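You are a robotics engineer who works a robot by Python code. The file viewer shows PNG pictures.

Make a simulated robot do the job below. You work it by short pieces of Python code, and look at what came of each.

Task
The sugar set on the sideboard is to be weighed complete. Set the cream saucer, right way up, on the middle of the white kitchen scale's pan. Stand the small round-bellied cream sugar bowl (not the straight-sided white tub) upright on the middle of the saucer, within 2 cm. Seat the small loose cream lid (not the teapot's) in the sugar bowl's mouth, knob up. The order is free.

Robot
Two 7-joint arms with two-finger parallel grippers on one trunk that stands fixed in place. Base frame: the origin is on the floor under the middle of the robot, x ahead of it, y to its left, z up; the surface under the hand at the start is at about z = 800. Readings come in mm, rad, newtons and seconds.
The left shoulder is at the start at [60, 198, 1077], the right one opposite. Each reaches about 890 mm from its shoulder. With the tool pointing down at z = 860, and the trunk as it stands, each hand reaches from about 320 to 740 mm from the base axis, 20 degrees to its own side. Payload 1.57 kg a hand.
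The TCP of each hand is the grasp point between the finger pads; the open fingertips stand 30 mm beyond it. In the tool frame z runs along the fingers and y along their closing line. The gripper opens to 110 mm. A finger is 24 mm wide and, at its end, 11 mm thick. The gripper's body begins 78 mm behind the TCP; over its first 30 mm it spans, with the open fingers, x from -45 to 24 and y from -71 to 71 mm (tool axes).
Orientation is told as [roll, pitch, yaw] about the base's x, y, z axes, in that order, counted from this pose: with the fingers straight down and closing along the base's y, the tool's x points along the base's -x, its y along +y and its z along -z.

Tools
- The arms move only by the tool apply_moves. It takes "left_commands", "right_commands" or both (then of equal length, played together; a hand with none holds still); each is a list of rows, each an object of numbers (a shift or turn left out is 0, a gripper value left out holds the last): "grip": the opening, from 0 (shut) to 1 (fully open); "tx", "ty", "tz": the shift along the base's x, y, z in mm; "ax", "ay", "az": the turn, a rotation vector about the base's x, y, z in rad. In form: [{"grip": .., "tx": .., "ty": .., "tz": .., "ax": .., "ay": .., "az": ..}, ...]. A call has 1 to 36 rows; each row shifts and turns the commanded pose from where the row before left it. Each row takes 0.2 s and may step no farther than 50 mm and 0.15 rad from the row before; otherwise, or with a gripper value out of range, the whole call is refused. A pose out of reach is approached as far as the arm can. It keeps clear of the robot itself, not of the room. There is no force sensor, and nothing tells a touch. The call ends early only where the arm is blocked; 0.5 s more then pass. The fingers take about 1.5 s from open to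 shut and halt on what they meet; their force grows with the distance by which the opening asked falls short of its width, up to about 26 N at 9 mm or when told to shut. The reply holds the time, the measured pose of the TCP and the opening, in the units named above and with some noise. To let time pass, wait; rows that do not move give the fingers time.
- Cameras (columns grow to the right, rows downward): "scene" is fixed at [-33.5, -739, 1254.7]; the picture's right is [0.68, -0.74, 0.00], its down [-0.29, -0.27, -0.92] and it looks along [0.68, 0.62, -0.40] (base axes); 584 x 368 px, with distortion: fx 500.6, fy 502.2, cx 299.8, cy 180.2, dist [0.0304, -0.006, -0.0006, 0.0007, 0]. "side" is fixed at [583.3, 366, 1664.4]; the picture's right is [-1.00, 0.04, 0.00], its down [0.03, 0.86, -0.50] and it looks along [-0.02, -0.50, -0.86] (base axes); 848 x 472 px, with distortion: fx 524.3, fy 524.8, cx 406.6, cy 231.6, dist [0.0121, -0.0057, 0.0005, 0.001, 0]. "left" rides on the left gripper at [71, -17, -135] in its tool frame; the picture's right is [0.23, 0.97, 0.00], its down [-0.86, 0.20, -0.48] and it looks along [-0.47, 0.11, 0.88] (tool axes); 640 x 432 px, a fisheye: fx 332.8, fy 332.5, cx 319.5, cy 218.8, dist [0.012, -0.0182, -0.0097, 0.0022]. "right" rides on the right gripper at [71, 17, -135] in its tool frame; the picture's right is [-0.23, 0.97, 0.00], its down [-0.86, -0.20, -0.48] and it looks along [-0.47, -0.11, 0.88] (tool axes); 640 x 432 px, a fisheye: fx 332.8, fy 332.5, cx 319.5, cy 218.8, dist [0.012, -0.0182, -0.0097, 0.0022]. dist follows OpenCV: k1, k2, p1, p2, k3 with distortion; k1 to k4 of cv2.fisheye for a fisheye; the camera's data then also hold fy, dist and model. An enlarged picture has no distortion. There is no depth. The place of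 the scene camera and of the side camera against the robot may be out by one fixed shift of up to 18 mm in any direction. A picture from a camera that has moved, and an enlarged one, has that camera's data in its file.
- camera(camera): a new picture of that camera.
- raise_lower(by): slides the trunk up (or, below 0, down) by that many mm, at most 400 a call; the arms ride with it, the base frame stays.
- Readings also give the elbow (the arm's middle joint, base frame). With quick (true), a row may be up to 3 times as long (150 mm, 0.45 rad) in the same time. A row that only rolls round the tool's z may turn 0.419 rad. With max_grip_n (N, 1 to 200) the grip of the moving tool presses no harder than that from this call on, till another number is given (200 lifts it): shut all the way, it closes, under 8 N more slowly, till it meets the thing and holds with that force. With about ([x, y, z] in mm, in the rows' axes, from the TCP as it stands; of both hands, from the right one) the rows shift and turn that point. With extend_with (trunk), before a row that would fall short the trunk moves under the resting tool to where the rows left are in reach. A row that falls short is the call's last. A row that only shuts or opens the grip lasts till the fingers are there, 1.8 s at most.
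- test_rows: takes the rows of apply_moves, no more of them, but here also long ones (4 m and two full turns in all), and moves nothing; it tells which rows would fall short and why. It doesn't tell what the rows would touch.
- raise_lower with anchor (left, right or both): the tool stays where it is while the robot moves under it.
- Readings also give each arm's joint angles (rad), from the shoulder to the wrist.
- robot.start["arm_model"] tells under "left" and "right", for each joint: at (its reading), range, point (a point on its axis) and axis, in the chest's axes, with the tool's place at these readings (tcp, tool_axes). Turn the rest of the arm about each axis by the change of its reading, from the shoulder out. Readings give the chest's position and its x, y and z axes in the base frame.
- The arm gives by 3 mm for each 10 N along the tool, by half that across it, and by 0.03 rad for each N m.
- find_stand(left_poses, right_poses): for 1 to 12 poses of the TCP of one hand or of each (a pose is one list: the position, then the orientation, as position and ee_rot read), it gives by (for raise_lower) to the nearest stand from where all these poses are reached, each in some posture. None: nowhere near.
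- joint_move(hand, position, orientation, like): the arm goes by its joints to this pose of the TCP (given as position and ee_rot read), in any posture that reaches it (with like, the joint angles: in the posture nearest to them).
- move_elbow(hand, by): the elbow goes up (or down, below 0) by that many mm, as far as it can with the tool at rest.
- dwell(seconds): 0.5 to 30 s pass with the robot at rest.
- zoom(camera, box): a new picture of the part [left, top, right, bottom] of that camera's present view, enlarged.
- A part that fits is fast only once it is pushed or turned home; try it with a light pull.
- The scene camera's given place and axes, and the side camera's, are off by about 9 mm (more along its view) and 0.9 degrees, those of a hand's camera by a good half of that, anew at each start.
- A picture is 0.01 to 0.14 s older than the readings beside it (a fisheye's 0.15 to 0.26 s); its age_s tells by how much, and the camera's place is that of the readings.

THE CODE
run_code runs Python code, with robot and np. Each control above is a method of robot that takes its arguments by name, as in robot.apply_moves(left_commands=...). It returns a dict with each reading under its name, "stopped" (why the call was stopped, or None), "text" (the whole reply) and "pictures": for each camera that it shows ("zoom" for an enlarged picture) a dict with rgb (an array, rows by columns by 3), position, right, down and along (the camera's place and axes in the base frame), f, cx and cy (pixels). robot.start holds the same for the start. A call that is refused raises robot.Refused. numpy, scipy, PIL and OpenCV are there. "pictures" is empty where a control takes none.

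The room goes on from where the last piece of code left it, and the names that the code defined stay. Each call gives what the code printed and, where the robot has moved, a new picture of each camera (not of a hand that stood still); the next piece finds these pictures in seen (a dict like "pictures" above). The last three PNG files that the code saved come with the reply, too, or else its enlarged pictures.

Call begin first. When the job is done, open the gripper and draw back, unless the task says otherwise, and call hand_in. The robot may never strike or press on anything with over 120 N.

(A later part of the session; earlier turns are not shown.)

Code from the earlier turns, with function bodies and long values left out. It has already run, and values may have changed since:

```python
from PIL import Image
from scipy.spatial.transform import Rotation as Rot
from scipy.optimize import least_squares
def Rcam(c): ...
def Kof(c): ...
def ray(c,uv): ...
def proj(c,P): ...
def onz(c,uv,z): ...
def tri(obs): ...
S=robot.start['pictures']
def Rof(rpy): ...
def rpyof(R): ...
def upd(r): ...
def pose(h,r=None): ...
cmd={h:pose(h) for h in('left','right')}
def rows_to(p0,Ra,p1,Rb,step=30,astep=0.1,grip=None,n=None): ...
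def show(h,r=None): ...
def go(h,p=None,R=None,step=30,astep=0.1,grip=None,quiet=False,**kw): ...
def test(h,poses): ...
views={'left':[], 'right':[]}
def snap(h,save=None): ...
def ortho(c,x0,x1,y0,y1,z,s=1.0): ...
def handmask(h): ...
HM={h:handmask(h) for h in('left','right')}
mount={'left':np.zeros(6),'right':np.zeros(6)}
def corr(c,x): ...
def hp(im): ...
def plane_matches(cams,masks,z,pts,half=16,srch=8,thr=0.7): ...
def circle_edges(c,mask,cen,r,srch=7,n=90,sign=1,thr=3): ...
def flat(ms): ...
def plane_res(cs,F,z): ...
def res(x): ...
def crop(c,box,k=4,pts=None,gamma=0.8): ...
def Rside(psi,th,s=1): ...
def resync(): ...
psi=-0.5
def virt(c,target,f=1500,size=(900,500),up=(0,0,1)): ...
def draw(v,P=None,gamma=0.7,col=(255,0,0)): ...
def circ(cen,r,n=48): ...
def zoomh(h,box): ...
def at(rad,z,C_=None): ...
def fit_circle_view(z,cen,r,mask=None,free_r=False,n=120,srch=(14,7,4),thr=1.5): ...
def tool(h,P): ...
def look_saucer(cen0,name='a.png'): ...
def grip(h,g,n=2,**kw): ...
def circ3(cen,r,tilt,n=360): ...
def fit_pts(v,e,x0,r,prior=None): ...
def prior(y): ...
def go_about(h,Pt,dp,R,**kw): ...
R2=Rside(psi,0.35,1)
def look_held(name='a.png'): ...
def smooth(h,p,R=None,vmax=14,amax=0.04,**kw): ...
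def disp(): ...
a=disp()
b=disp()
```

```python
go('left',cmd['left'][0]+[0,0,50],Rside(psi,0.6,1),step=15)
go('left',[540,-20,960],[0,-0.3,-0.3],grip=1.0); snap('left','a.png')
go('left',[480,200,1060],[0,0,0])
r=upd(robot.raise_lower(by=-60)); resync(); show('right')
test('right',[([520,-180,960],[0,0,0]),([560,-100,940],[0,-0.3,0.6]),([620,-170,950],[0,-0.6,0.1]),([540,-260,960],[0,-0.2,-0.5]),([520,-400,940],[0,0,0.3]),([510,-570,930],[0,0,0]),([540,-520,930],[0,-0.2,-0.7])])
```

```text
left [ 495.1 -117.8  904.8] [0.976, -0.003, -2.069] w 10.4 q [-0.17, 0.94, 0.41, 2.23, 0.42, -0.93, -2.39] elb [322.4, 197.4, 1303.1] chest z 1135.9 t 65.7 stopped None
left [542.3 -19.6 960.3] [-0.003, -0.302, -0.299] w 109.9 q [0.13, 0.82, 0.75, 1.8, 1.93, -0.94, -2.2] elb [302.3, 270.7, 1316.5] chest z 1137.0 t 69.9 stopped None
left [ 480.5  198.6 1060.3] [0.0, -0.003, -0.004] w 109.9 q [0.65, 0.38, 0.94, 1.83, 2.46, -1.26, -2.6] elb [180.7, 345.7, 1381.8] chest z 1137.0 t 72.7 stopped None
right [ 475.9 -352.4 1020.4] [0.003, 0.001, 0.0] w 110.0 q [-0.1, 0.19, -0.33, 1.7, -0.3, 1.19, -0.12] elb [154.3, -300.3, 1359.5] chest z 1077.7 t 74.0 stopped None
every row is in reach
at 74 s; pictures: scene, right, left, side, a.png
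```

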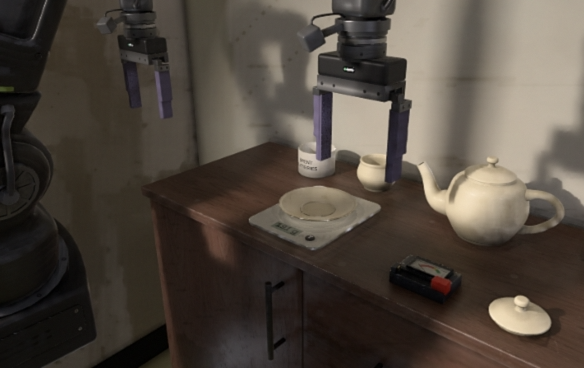

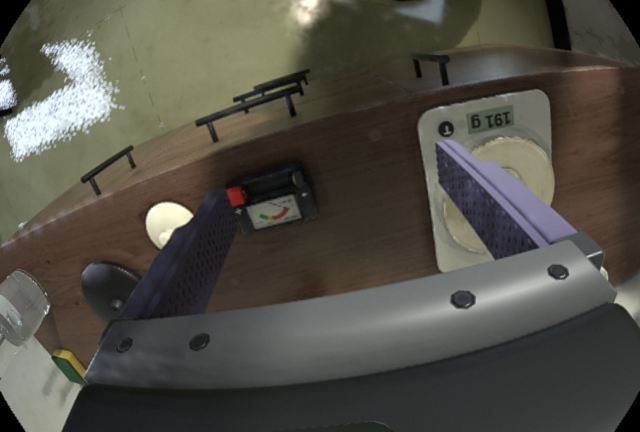

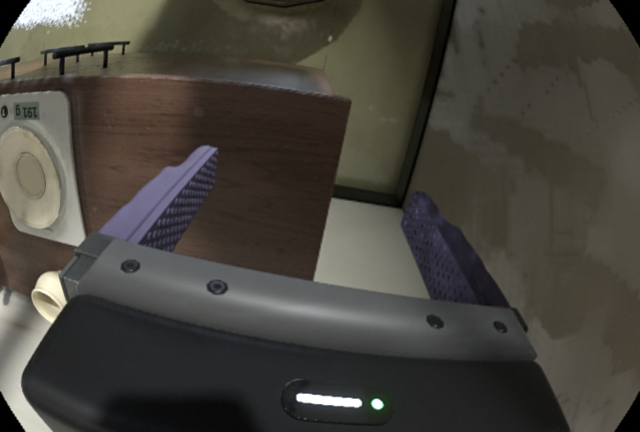

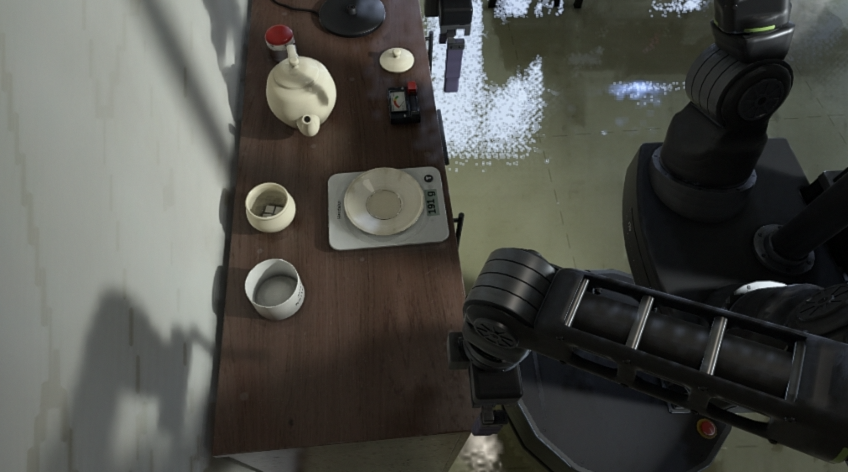

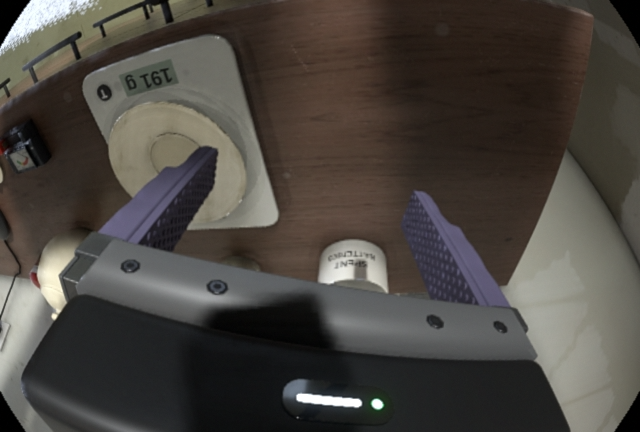

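```python
views['right']=[]
snap('right')
go('right',[520,-180,960],[0,0,0]); snap('right','a.png')
go('right',[560,-100,940],[0,-0.3,0.6]); snap('right')
go('right',[620,-170,950],[0,-0.6,0.1]); snap('right','b.png')
go('right',[540,-260,960],[0,-0.2,-0.5]); snap('right')
go('right',[520,-330,1000],[0,-0.7,-1.1]); snap('right','c.png')
```

```text
right [ 517.9 -180.2  959.4] [0.003, 0.001, -0.002] w 110.0 q [-0.3, 0.43, -0.21, 1.73, -0.3, 1.05, 0.26] elb [215.2, -252.3, 1340.6] chest z 1077.7 t 77.0 stopped None
right [559.1 -98.7 940.7] [-0.006, -0.297, 0.599] w 110.0 q [-0.24, 0.46, -0.04, 1.82, -0.33, 0.67, -0.2] elb [225.2, -250.9, 1337.6] chest z 1078.7 t 79.4 stopped None
right [ 619.8 -169.9  951.3] [0.002, -0.603, 0.099] w 110.0 q [-0.45, 0.43, -0.42, 1.93, -0.52, 0.26, 0.38] elb [207.1, -237.1, 1343.1] chest z 1078.7 t 81.5 stopped None
right [ 538.3 -260.9  961.1] [0.002, -0.204, -0.5] w 110.0 q [-0.46, 0.37, -0.54, 1.82, -0.34, 0.82, 0.65] elb [194.4, -252.7, 1353.4] chest z 1078.7 t 83.9 stopped None
right [ 518.6 -328.7  999.8] [0.002, -0.705, -1.1] w 110.0 q [-0.93, 0.38, -0.93, 2.03, -1.0, 0.83, 1.82] elb [162.7, -206.1, 1371.1] chest z 1078.7 t 86.6 stopped None
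at 87 s; pictures: scene, right, side, a.png, b.png, c.png
```

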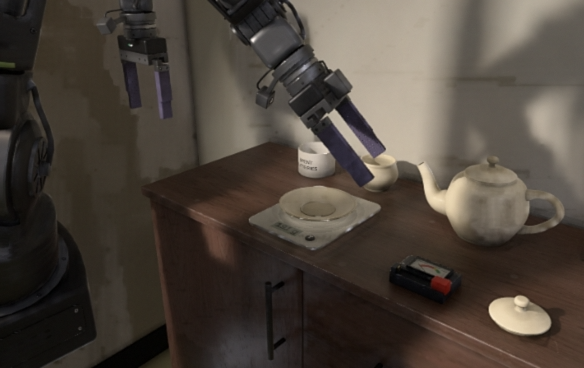

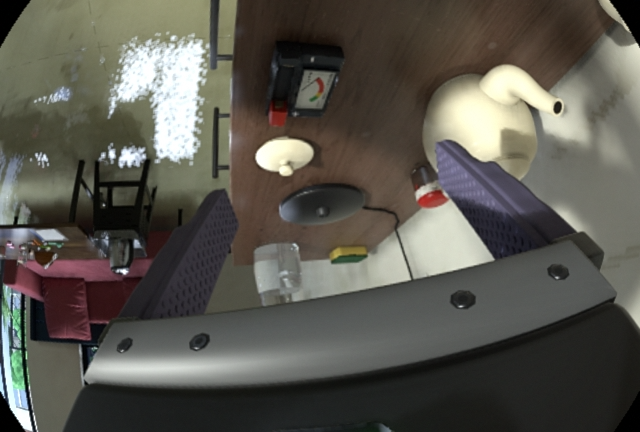

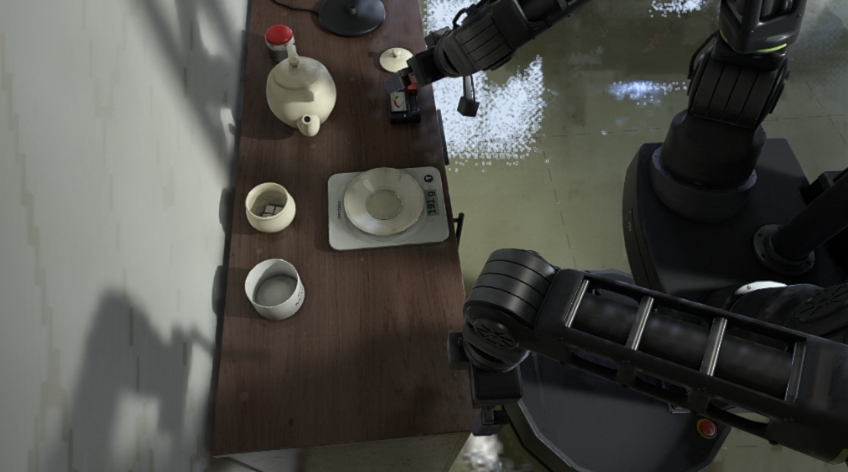

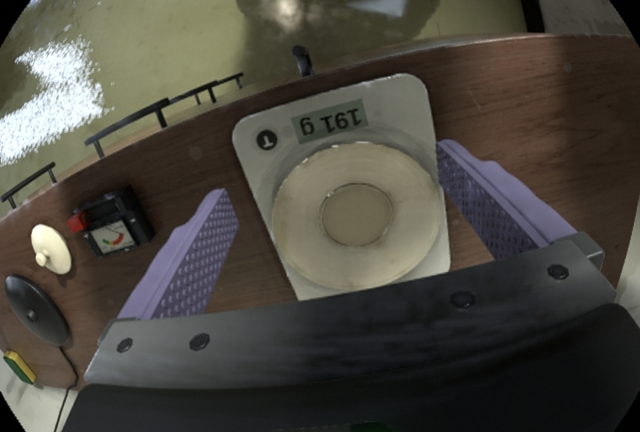

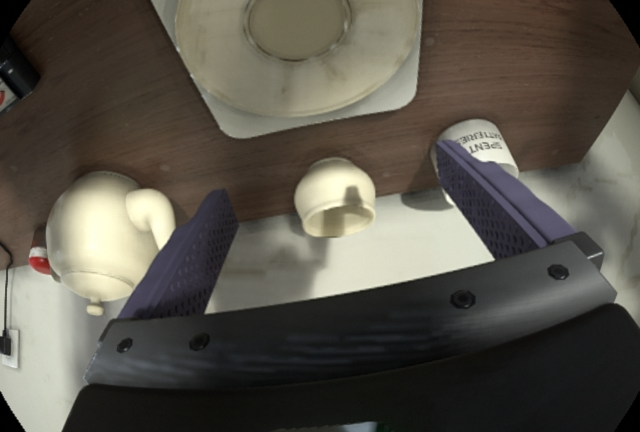

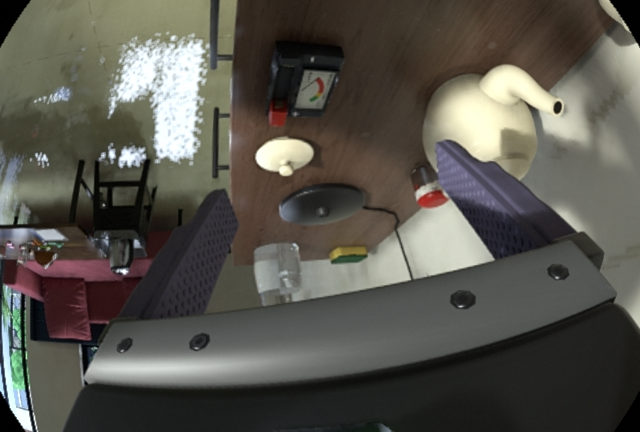

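```python
go('right',[520,-450,930],[0,-0.1,-0.3]); snap('right')
go('right',[520,-575,920],[0,0,0.0]); c=snap('right','a.png')
go('right',[540,-640,920],[0,-0.25,0.8]); c=snap('right','b.png')
go('right',[540,-380,930],[0,0,0.4]); snap('right')
go('right',[570,-180,920],[0,0.0,0.0]); snap('right')
cams=views['right']; N=len(cams); print(N)
tpts=[(x,y) for x in range(500,860,10) for y in range(-700,205,10) if not(x<745 and -300<y<-50) and not(x>700 and y<60) and not(x<640 and -660<y<-395) and not (y<-640 and x>570)]
spts=[(x,y) for x in range(500,520,5) for y in range(-250,-120,6)]
tm=plane_matches(cams,[HM['right']]*N,798,tpts,thr=0.6,srch=10)
sm=plane_matches(cams,[HM['right']]*N,815,spts,half=11,thr=0.8,srch=10)
print(len(tm),sum(len(o) for p,o in tm),len(sm),sum(len(o) for p,o in sm))
TF,SF=flat(tm),flat(sm)
def res(x):
    cs=[corr(c,x[:6]) for c in cams]
    r=[plane_res(cs,TF,x[6]),plane_res(cs,SF,x[7])]
    r.append(x[:3]/4); r.append(x[3:6]/0.7)
    return np.concatenate(r)
x0=np.r_[np.zeros(6),798,815]
s=least_squares(res,x0,loss='soft_l1',f_scale=0.5)
print(np.round(s.x,2).tolist(),np.median(abs(res(x0))),np.median(abs(s.fun)))
c=cams[3]; p,R=c['tcp']
tips=np.array([[x,y,30] for x in(-12,12) for y in(-66,-55,55,66)])@R.T+p
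a=crop(c,(170,120,500,260),4,proj(corr(c,s.x[:6]),tips)); b=crop(c,(170,120,500,260),4,proj(c,tips))
Image.fromarray(np.vstack([a,b])).save('c.png')
```

```text
right [ 518.9 -451.1  929.9] [0.001, -0.102, -0.297] w 110.0 q [0.06, 0.44, -0.48, 1.57, -0.11, 0.91, -0.14] elb [217.7, -314.5, 1320.2] chest z 1077.2 t 89.5 stopped None
right [ 518.5 -574.8  918.9] [-0.002, 0.004, -0.004] w 110.0 q [0.41, 0.71, -0.39, 1.01, -0.02, 1.23, -0.67] elb [263.4, -366.5, 1244.6] chest z 1077.2 t 91.6 stopped None
right [ 533.3 -628.7  920.6] [0.005, -0.21, 0.648] w 110.0 q [0.7, 0.89, -0.16, 0.59, 0.09, 1.4, -1.47] elb [257.1, -417.5, 1176.1] chest z 1079.3 t 95.0 stopped None
right [ 534.3 -366.7  930.9] [-0.033, 0.034, 0.253] w 110.0 q [0.01, 0.49, -0.3, 1.54, -0.28, 1.06, -0.39] elb [234.8, -298.4, 1312.7] chest z 1077.9 t 98.7 stopped None
right [ 564.1 -168.1  921.4] [-0.036, 0.032, -0.147] w 110.0 q [-0.33, 0.67, -0.29, 1.5, -0.22, 1.08, 0.36] elb [269.7, -219.5, 1304.2] chest z 1076.6 t 101.1 stopped None
11
530 1438 83 263
[-5.26, 2.96, 9.48, 0.11, 0.56, -0.07, 799.04, 818.25] 1.9683408600589019 0.32936153241732313
at 102 s; pictures: scene, right, side, a.png, b.png, c.png
```

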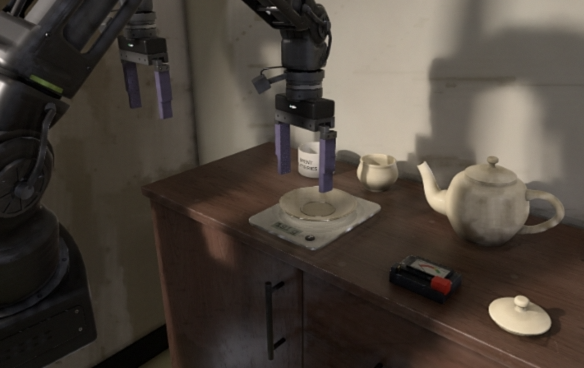

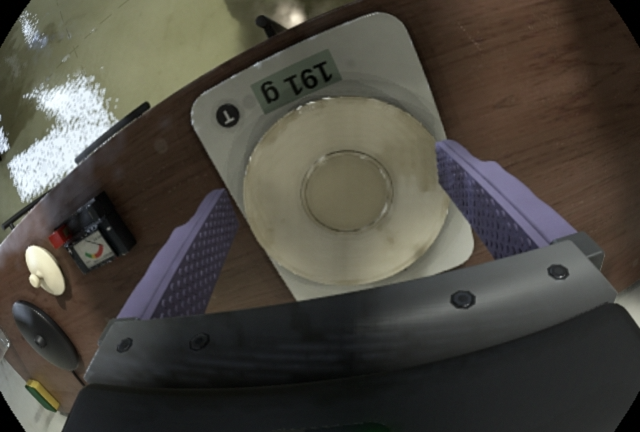

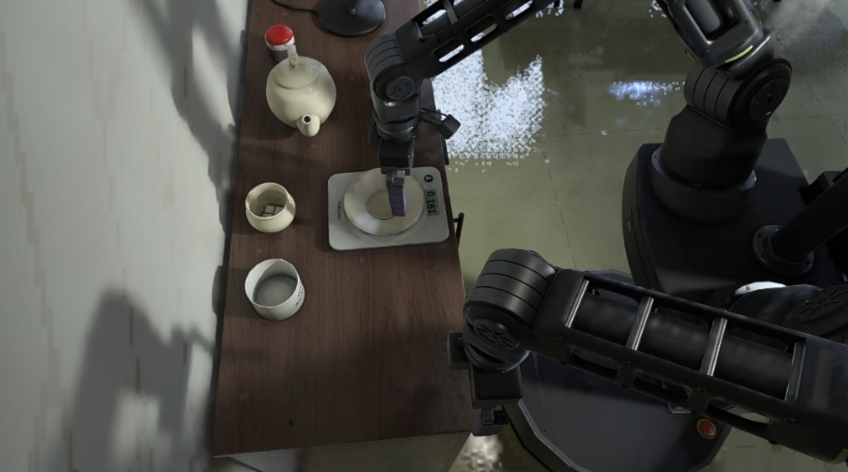

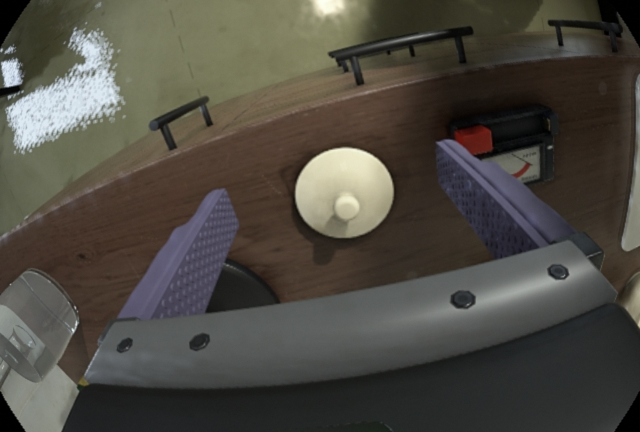

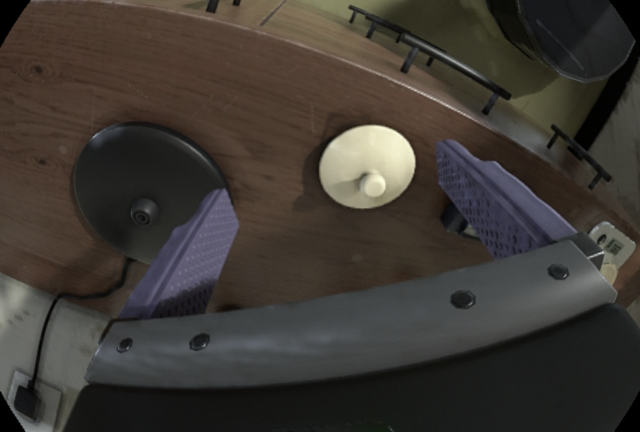

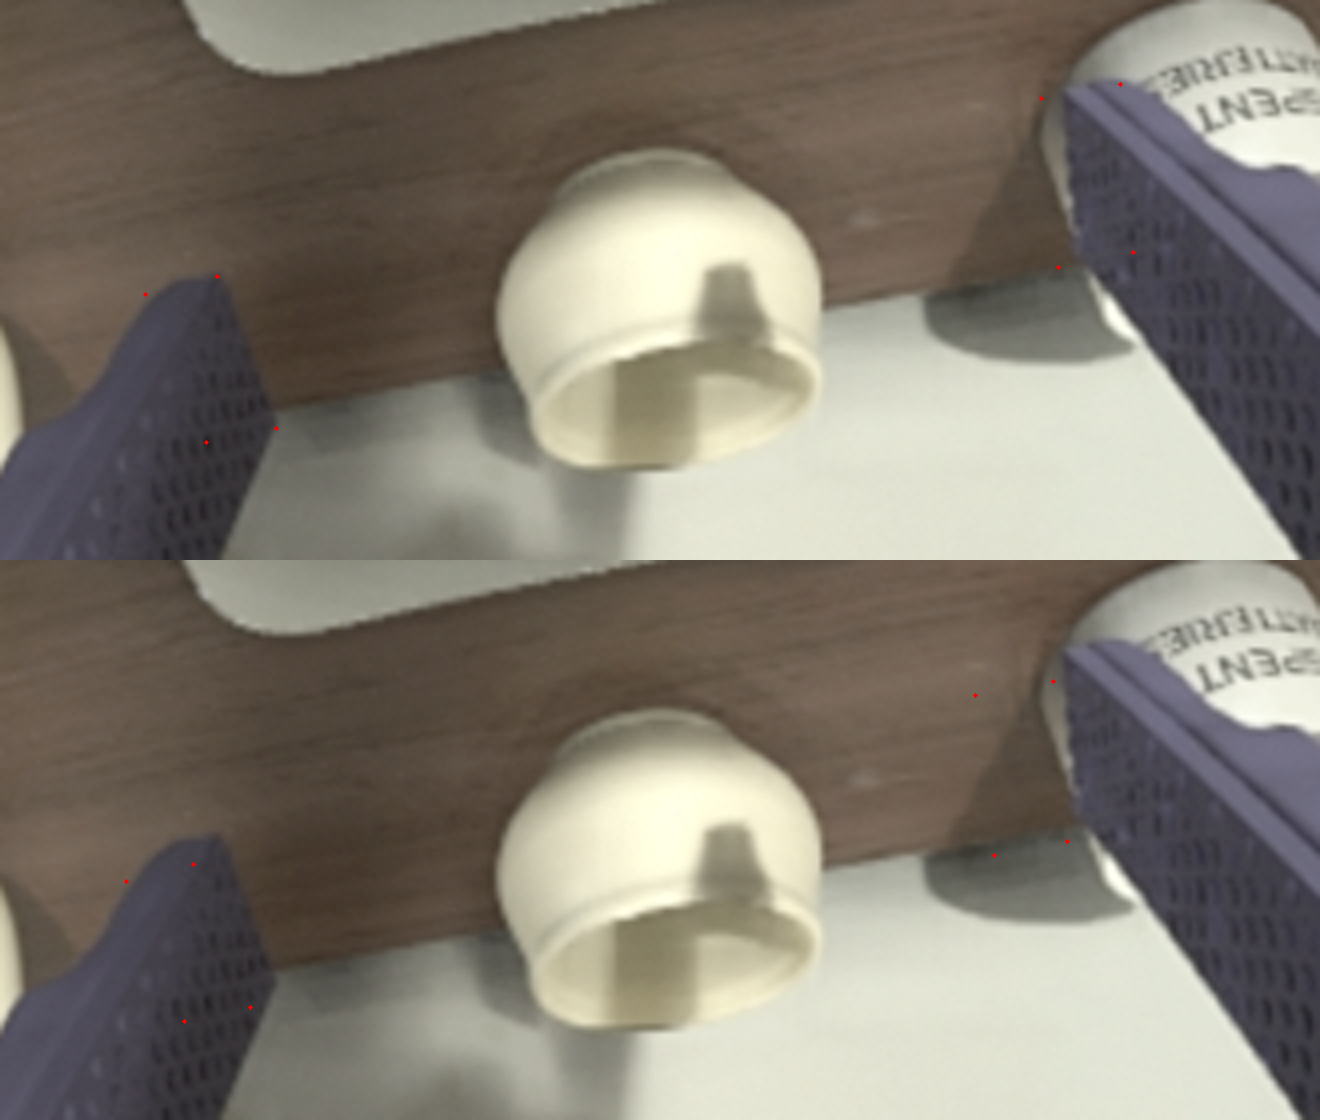

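```python
resync()
tipuv=(np.array([(1063,92),(220,275),(276,425)])+.5)/4-.5+[170,120]
tipT=np.array([[12,55.5,30],[12,-55.5,30],[-12,-55.5,30]])
def res2(x):
    c=cams[3]; p,R=c['tcp']
    return np.r_[res(x),np.repeat((proj(corr(c,x[:6]),tipT@R.T+p)-tipuv).ravel()*0.4,15)]
s=least_squares(res2,s.x,loss='soft_l1',f_scale=0.5)
print(np.round(s.x,2).tolist(),np.median(abs(s.fun)),s.fun[-90::15]/0.4)
mount['right']=s.x[:6].copy()
_go=go
def go(h,*a,**k):
    r=_go(h,*a,**k); p,R=pose(h)
    dp=np.linalg.norm(p-cmd[h][0]); da=Rot.from_matrix(R@cmd[h][1].T).magnitude()
    if dp>5 or da>0.03: print('OFF AIM',dp,da,r['text'][:600]); cmd[h]=pose(h)
    return r
def zview(h,T,half=70,f=2000,size=(800,600),up=(0,0,1)):
    c=corr(robot.camera(camera=h)['pictures'][h],mount[h]) if h in mount else robot.camera(camera=h)['pictures'][h]
    q=proj(c,T); H,W=c['rgb'].shape[:2]
    z=dict(robot.zoom(camera=h,box=[max(0,int(q[0]-half)),max(0,int(q[1]-half)),min(W,int(q[0]+half)),min(H,int(q[1]+half))])['pictures']['zoom'])
    if h in mount:
        c0=robot.camera(camera=h)['pictures'][h]; M=Rcam(c).T@Rcam(c0)
        z['position']=c['position']
        for k in('right','down','along'): z[k]=M@z[k]
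    return virt(z,T,f=f,size=size,up=up)
B0=np.array([815,-163,835.])
go('right',[680,-165,930],[0,-0.7,0]); snap('right'); vb1=zview('right',B0,f=1500)
go('right',[680,-90,960],[0,-0.5,-0.5]); snap('right'); vb2=zview('right',B0,f=1500)
Image.fromarray(np.hstack([draw(vb1,gamma=1.3),draw(vb2,gamma=1.3)])).save('a.png')
```

```text
[-5.54, 3.23, 9.46, 0.09, 0.54, -0.09, 799.17, 818.47] 0.33457124544449357 [-4.2  0.9 -1.1  0.1 -0.4  0.5]
right [ 680.6 -163.2  929.9] [-0.004, -0.695, 0.009] w 110.0 q [-0.52, 0.65, -0.54, 1.76, -0.52, 0.15, 0.55] elb [252.4, -192.8, 1318.3] chest z 1076.6 t 103.7 stopped None
right [679.7 -90.9 960.2] [-0.003, -0.494, -0.495] w 110.0 q [-0.74, 0.91, -0.64, 1.33, -0.28, 0.78, 0.97] elb [265.2, -105.7, 1286.7] chest z 1076.6 t 106.5 stopped None
at 107 s; pictures: scene, right, side, a.png
```

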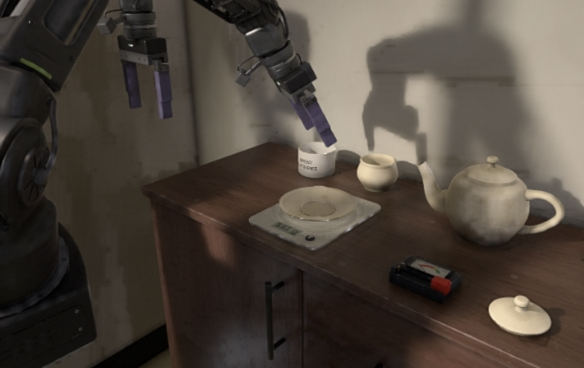

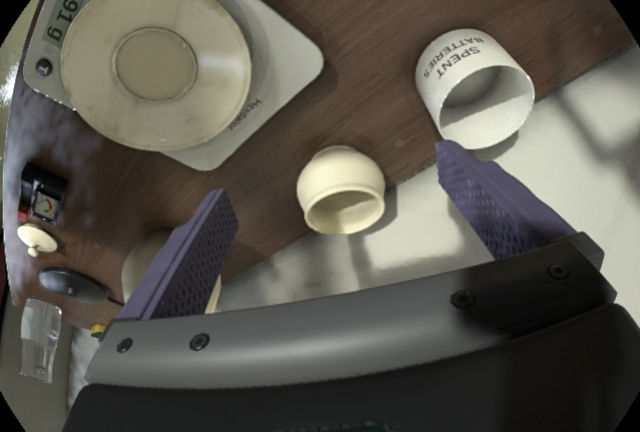

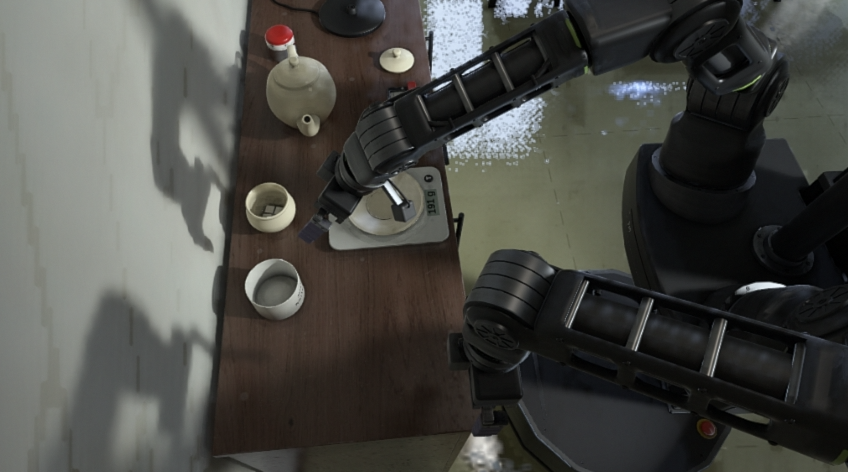

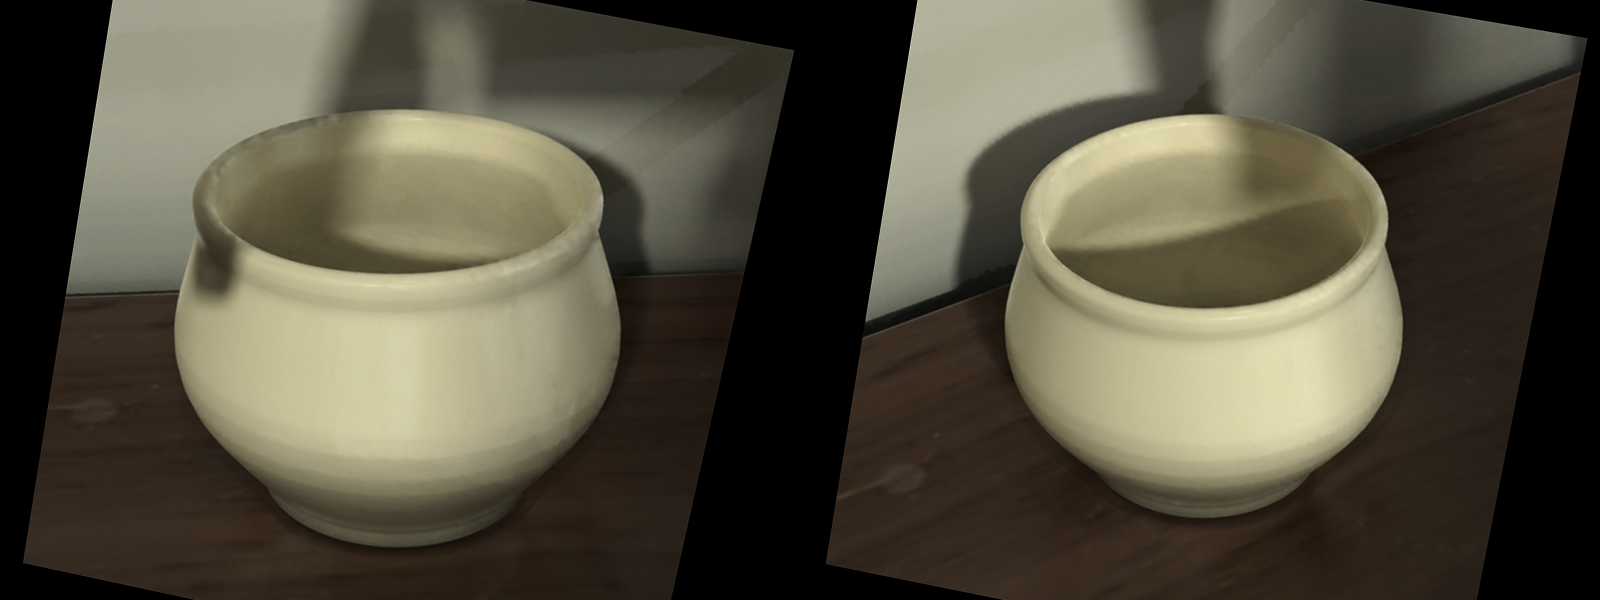

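```python
def sd_circ(v,e,cen,r):
    e=np.array(e,float).reshape(-1,2); n=1440
    pp=proj(v,circ(cen,r,n)); d=np.linalg.norm(e[:,None]-pp[None],axis=2); i=d.argmin(1)
    t=pp[(i+1)%n]-pp[i-1]; t/=np.linalg.norm(t,axis=1)[:,None]; w_=e-pp[i]
    return w_[:,0]*t[:,1]-w_[:,1]*t[:,0]
def f(x):
    cx,cy,zr,rr,ri,zb,rb,rf,zf=x
    return np.r_[sd_circ(vb1,[(192,202),(603,202)],[cx,cy,zr-2],rr),sd_circ(vb1,[(400,110)],[cx,cy,zr],rr-1.5),sd_circ(vb2,[(221,217),(588,214)],[cx,cy,zr-2],rr),sd_circ(vb2,[(405,114)],[cx,cy,zr],rr-1.5),
      sd_circ(vb1,[(400,273)],[cx,cy,zr],ri+1),sd_circ(vb2,[(405,308)],[cx,cy,zr],ri+1),
      sd_circ(vb1,[(175,335),(621,325)],[cx,cy,zb],rb),sd_circ(vb2,[(205,330),(603,325)],[cx,cy,zb],rb),
      sd_circ(vb1,[(398,547),(300,524),(500,521)],[cx,cy,zf],rf),sd_circ(vb2,[(403,518),(330,501),(480,500)],[cx,cy,zf],rf),(zf-799.5)*2,(zb-838)*.3]
s=least_squares(f,[815,-163,866,38,33,835,43,26,799]); print(s.x,s.fun)
BC=s.x.copy()
def overlay(v,cx,cy,dz=0):
    _,_,zr,rr,ri,zb,rb,rf,zf=BC
    return draw(v,np.r_[circ([cx,cy,zr-2+dz],rr),circ([cx,cy,zr+dz],ri),circ([cx,cy,zb+dz],rb),circ([cx,cy,zf+dz],rf)],gamma=1.0)
Image.fromarray(np.hstack([overlay(vb1,*BC[:2]),overlay(vb2,*BC[:2])])).save('a.png')
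print('back edge',onz(vb1,[(70,295),(740,273)],799), onz(vb2,[(70,333),(770,77)],799))
cs=[corr(c,mount['right']) for c in views['right']]
ims=[ortho(cs[k],470,740,-300,-60,837,0.5)[0] for k in(1,10,12)]
Image.fromarray(np.hstack(ims)).save('b.png')
```

```text
[ 812.2 -162.6  862.4   39.8   35.2  834.2   45.1   31.1  798.6] [-0.2  0.2  1.5  0.4 -0.1 -1.9 -0.2  0.2 -0.3  0.2 -0.4  0.5 -2.1 -1.1
 -0.6  0.6  1.5  1.7 -1.8 -1.1]
back edge [[ 883.2  -80.9  799. ]
 [ 890.  -254.3  799. ]] [[ 887.1 -105.9  799. ]
 [ 897.7 -355.7  799. ]]
at 107 s; pictures: a.png, b.png
```

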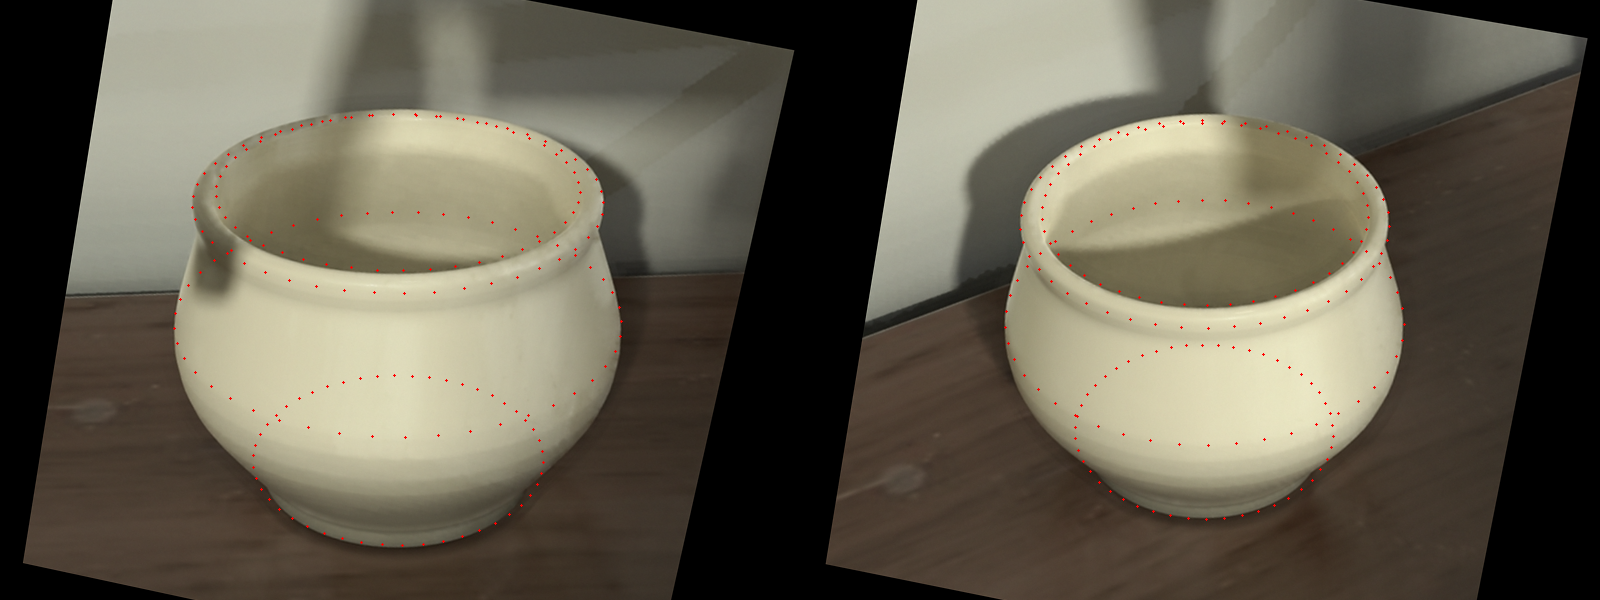

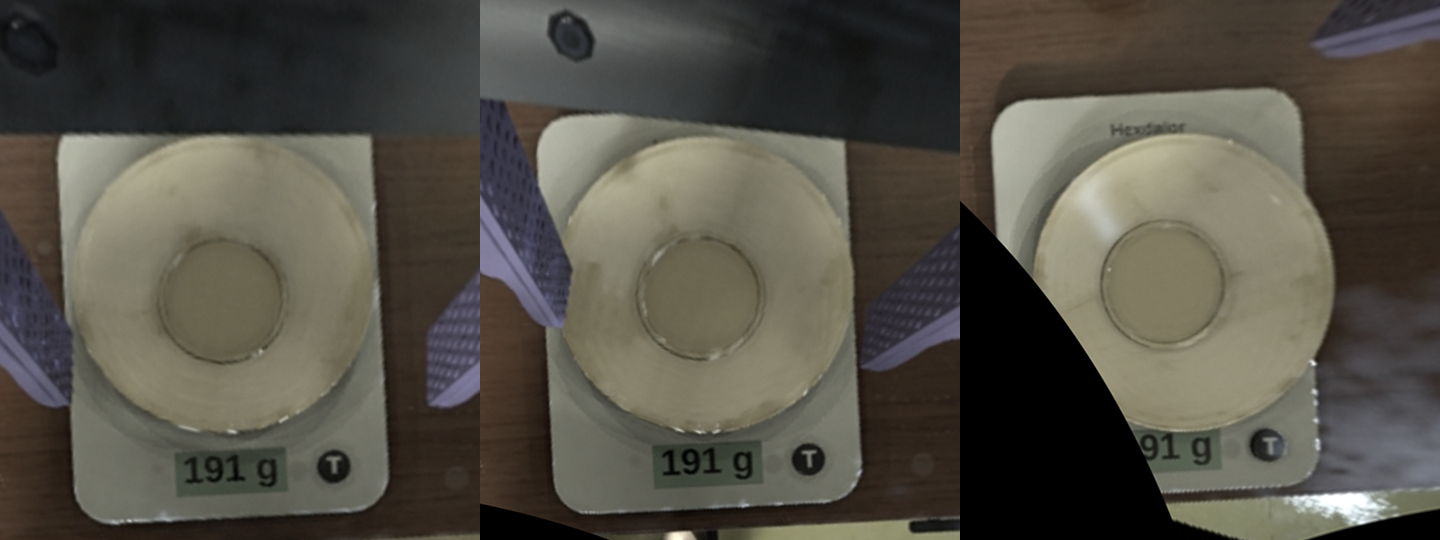

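```python
print('spout',tri([(S['scene'],(423,165)),(S['side'],(308,121))]))
Rb=Rof([0,-0.6,0]); Bc=np.array([812.2,-162.6,834.5])
Gb=Bc-18*Rb[:,2]; print(Gb)
D=np.array([598,-173,823])-np.array([812.2,-162.6,799])
test('right',[(Gb-75*Rb[:,2],Rb),(Gb,Rb),(Gb+[0,0,70],Rb),(Gb+[D[0],D[1],70],Rb),(Gb+D,Rb),(Gb+D-70*Rb[:,2],Rb)])
go('right',Gb-70*Rb[:,2],Rb,step=20); snap('right')
vb3=zview('right',Bc,half=130,f=1100,size=(1100,700))
Image.fromarray(overlay(vb3,*BC[:2])).save('a.png')
```

```text
spout (array([ 745.4, -324.6,  913.8]), [np.float64(4.812127796255859), np.float64(4.812127796256134)])
[ 802.  -162.6  849.4]
every row is in reach
right [ 763.8 -164.1  906.5] [-0.002, -0.596, 0.0] w 110.0 q [-0.26, 0.92, -0.3, 1.23, -0.3, 0.46, 0.27] elb [319.1, -198.2, 1245.9] chest z 1076.6 t 108.9 stopped None
at 109 s; pictures: scene, right, side, a.png
```

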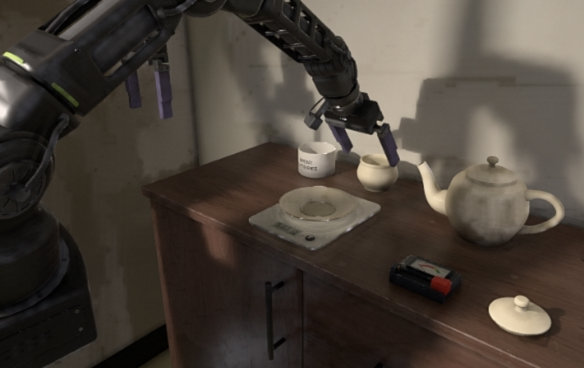

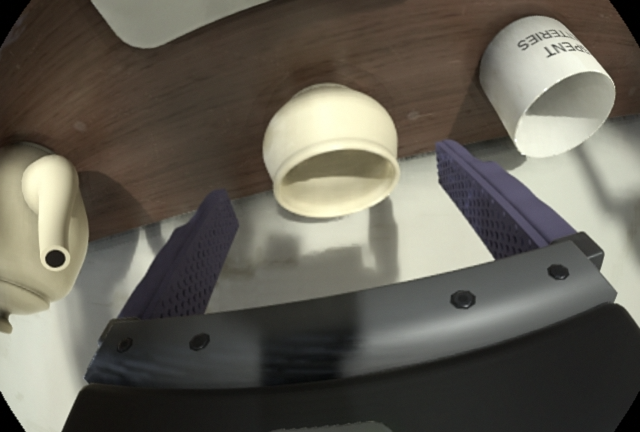

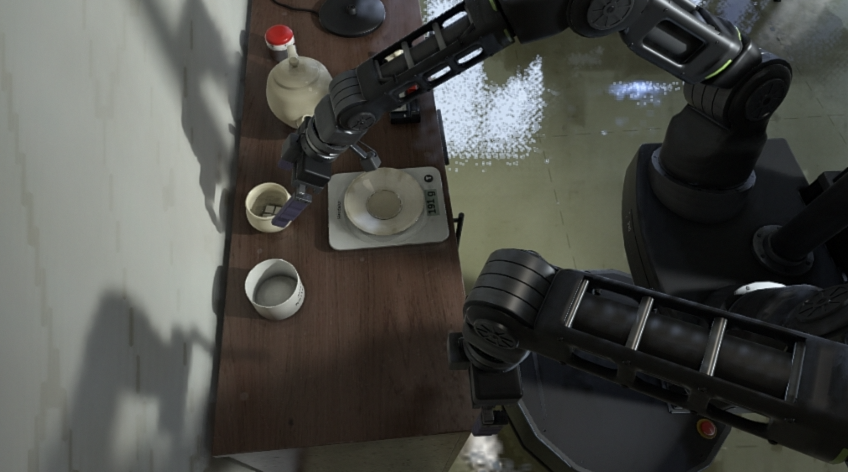

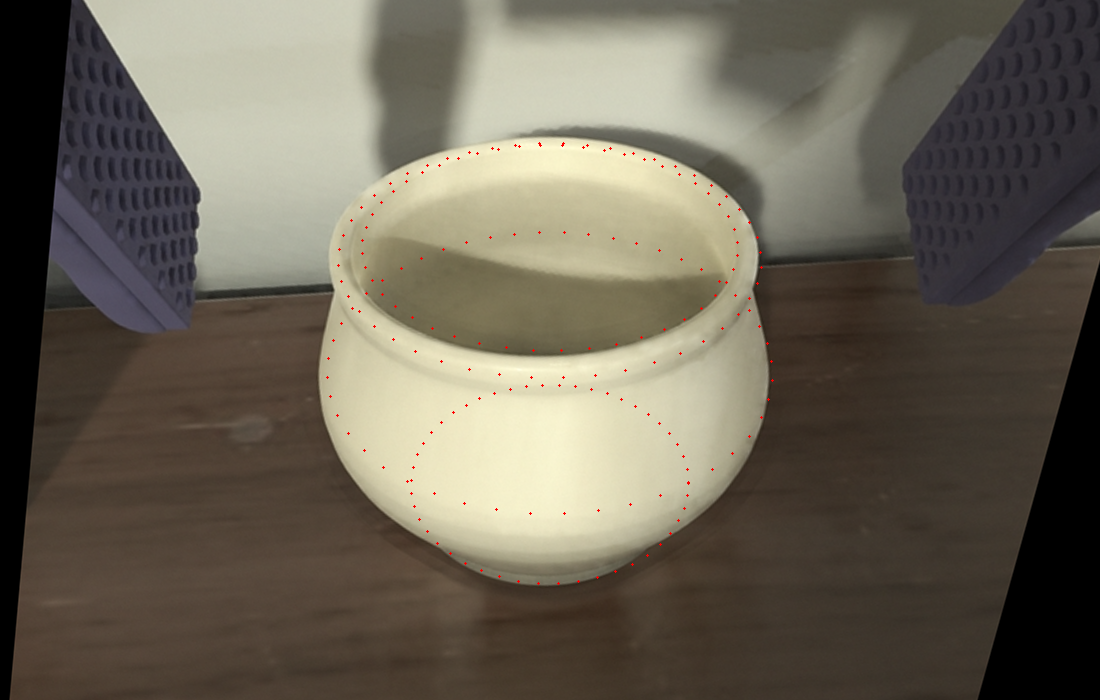

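```python
Gb2=Gb+[-2,2.3,1.5]
go('right',Gb2-60*Rb[:,2],step=5)
smooth('right',Gb2,vmax=8); snap('right')
print(tool('right',[811.2,-161.5,834.5]))
vb4=zview('right',Bc,half=150,f=800,size=(1100,700))
Image.fromarray(overlay(vb4,811.2,-161.5)).save('a.png')
Image.fromarray(draw(robot.zoom(camera='scene',box=[320,110,440,210])['pictures']['zoom'])).save('b.png')
Image.fromarray(draw(robot.zoom(camera='side',box=[220,150,340,260])['pictures']['zoom'])).save('c.png')
```

```text
right [ 765.5 -159.7  900.2] [-0.001, -0.593, 0.005] w 110.0 q [-0.25, 0.94, -0.29, 1.21, -0.3, 0.46, 0.26] elb [322.5, -199.2, 1239.8] chest z 1076.6 t 110.2 stopped None
right [ 800.8 -160.8  850.9] [-0.001, -0.593, 0.005] w 110.0 q [-0.16, 1.14, -0.25, 0.97, -0.28, 0.48, 0.22] elb [352.4, -197.2, 1181.8] chest z 1076.6 t 113.1 stopped None
[ 0.5 -0.7 19.4]
at 114 s; pictures: scene, right, side, a.png, b.png, c.png
```

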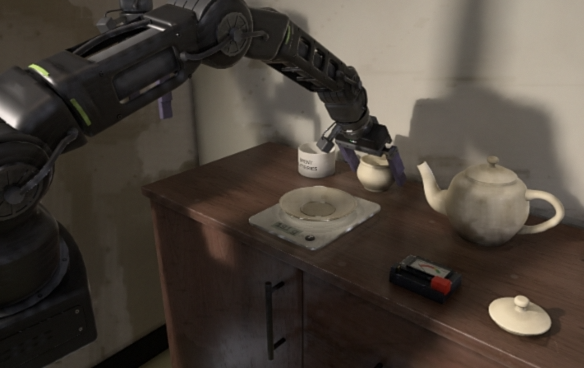

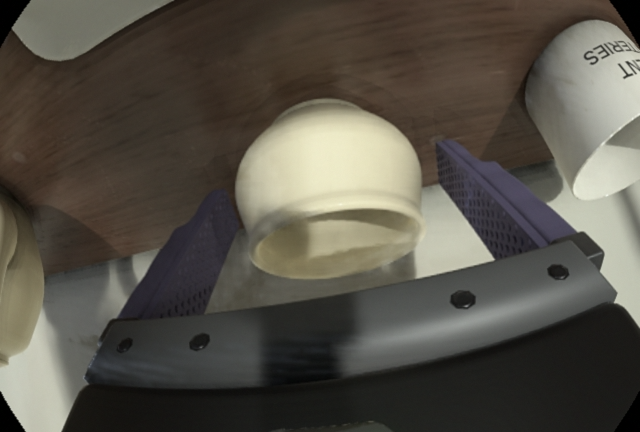

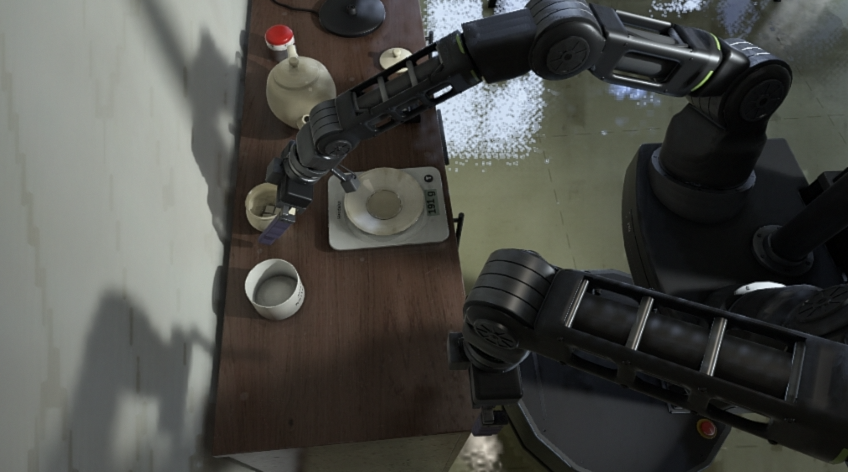

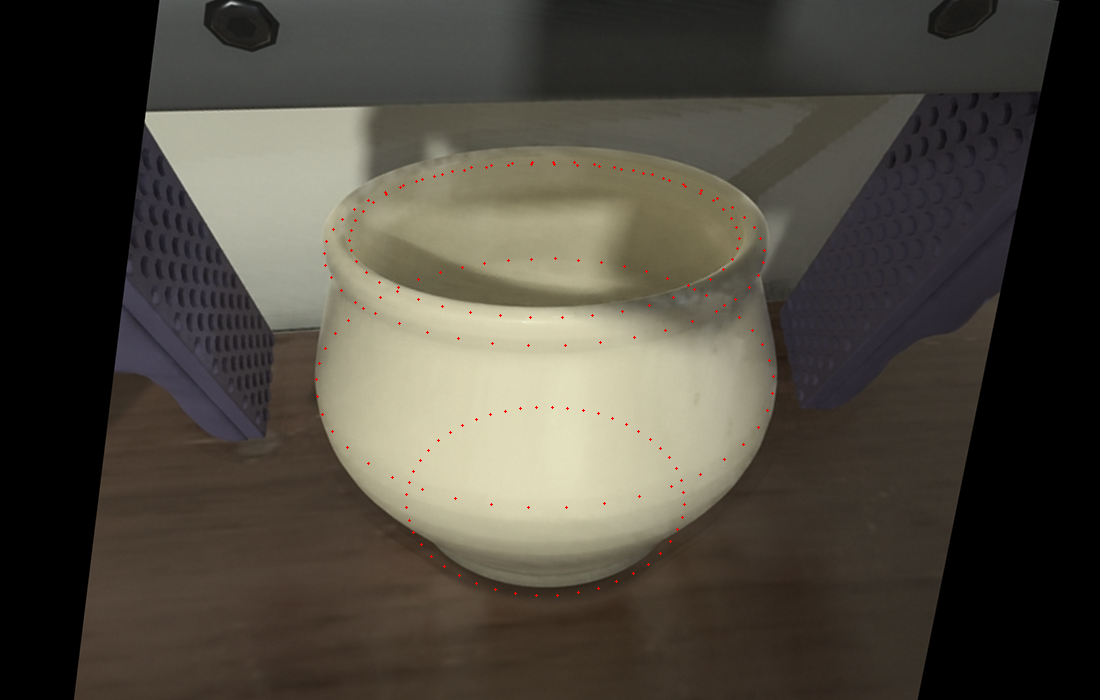

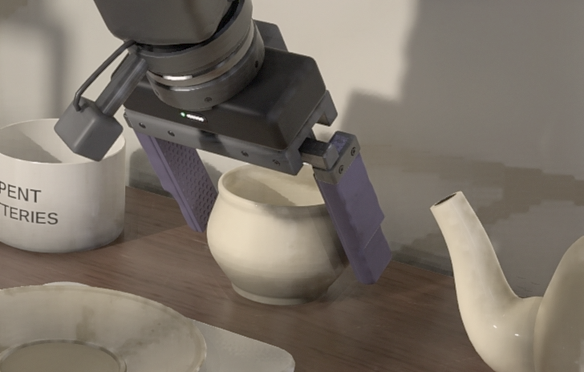

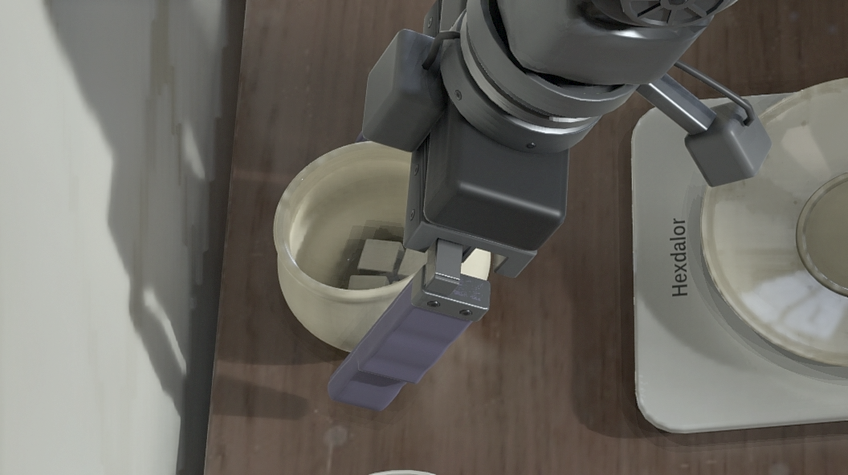

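```python
rows=[{'grip':g/110} for g in(104,98,94,90,86,82,78)]+[{'grip':0.6},{'tx':0.},{'tx':0.}]
upd(robot.apply_moves(right_commands=rows)); show('right')
pg,Rgr=pose('right')
c0=snap('right')
smooth('right',cmd['right'][0]+[0,0,20],vmax=4); c1=snap('right')
Image.fromarray(np.hstack([crop(c0,(200,80,480,300),3),crop(c1,(200,80,480,300),3)])).save('a.png')
Image.fromarray(draw(robot.zoom(camera='scene',box=[320,110,440,210])['pictures']['zoom'])).save('b.png')
```

```text
right [ 800.7 -160.7  851.1] [-0.002, -0.597, 0.005] w 87.7 q [-0.17, 1.14, -0.25, 0.97, -0.28, 0.48, 0.22] elb [350.8, -194.9, 1185.1] chest z 1076.6 t 116.3 stopped None
right [ 800.1 -159.1  870.5] [-0.004, -0.595, 0.009] w 87.7 q [-0.18, 1.1, -0.25, 0.97, -0.28, 0.52, 0.22] elb [348.8, -195.1, 1193.1] chest z 1076.9 t 118.8 stopped None
at 119 s; pictures: scene, right, side, a.png, b.png
```

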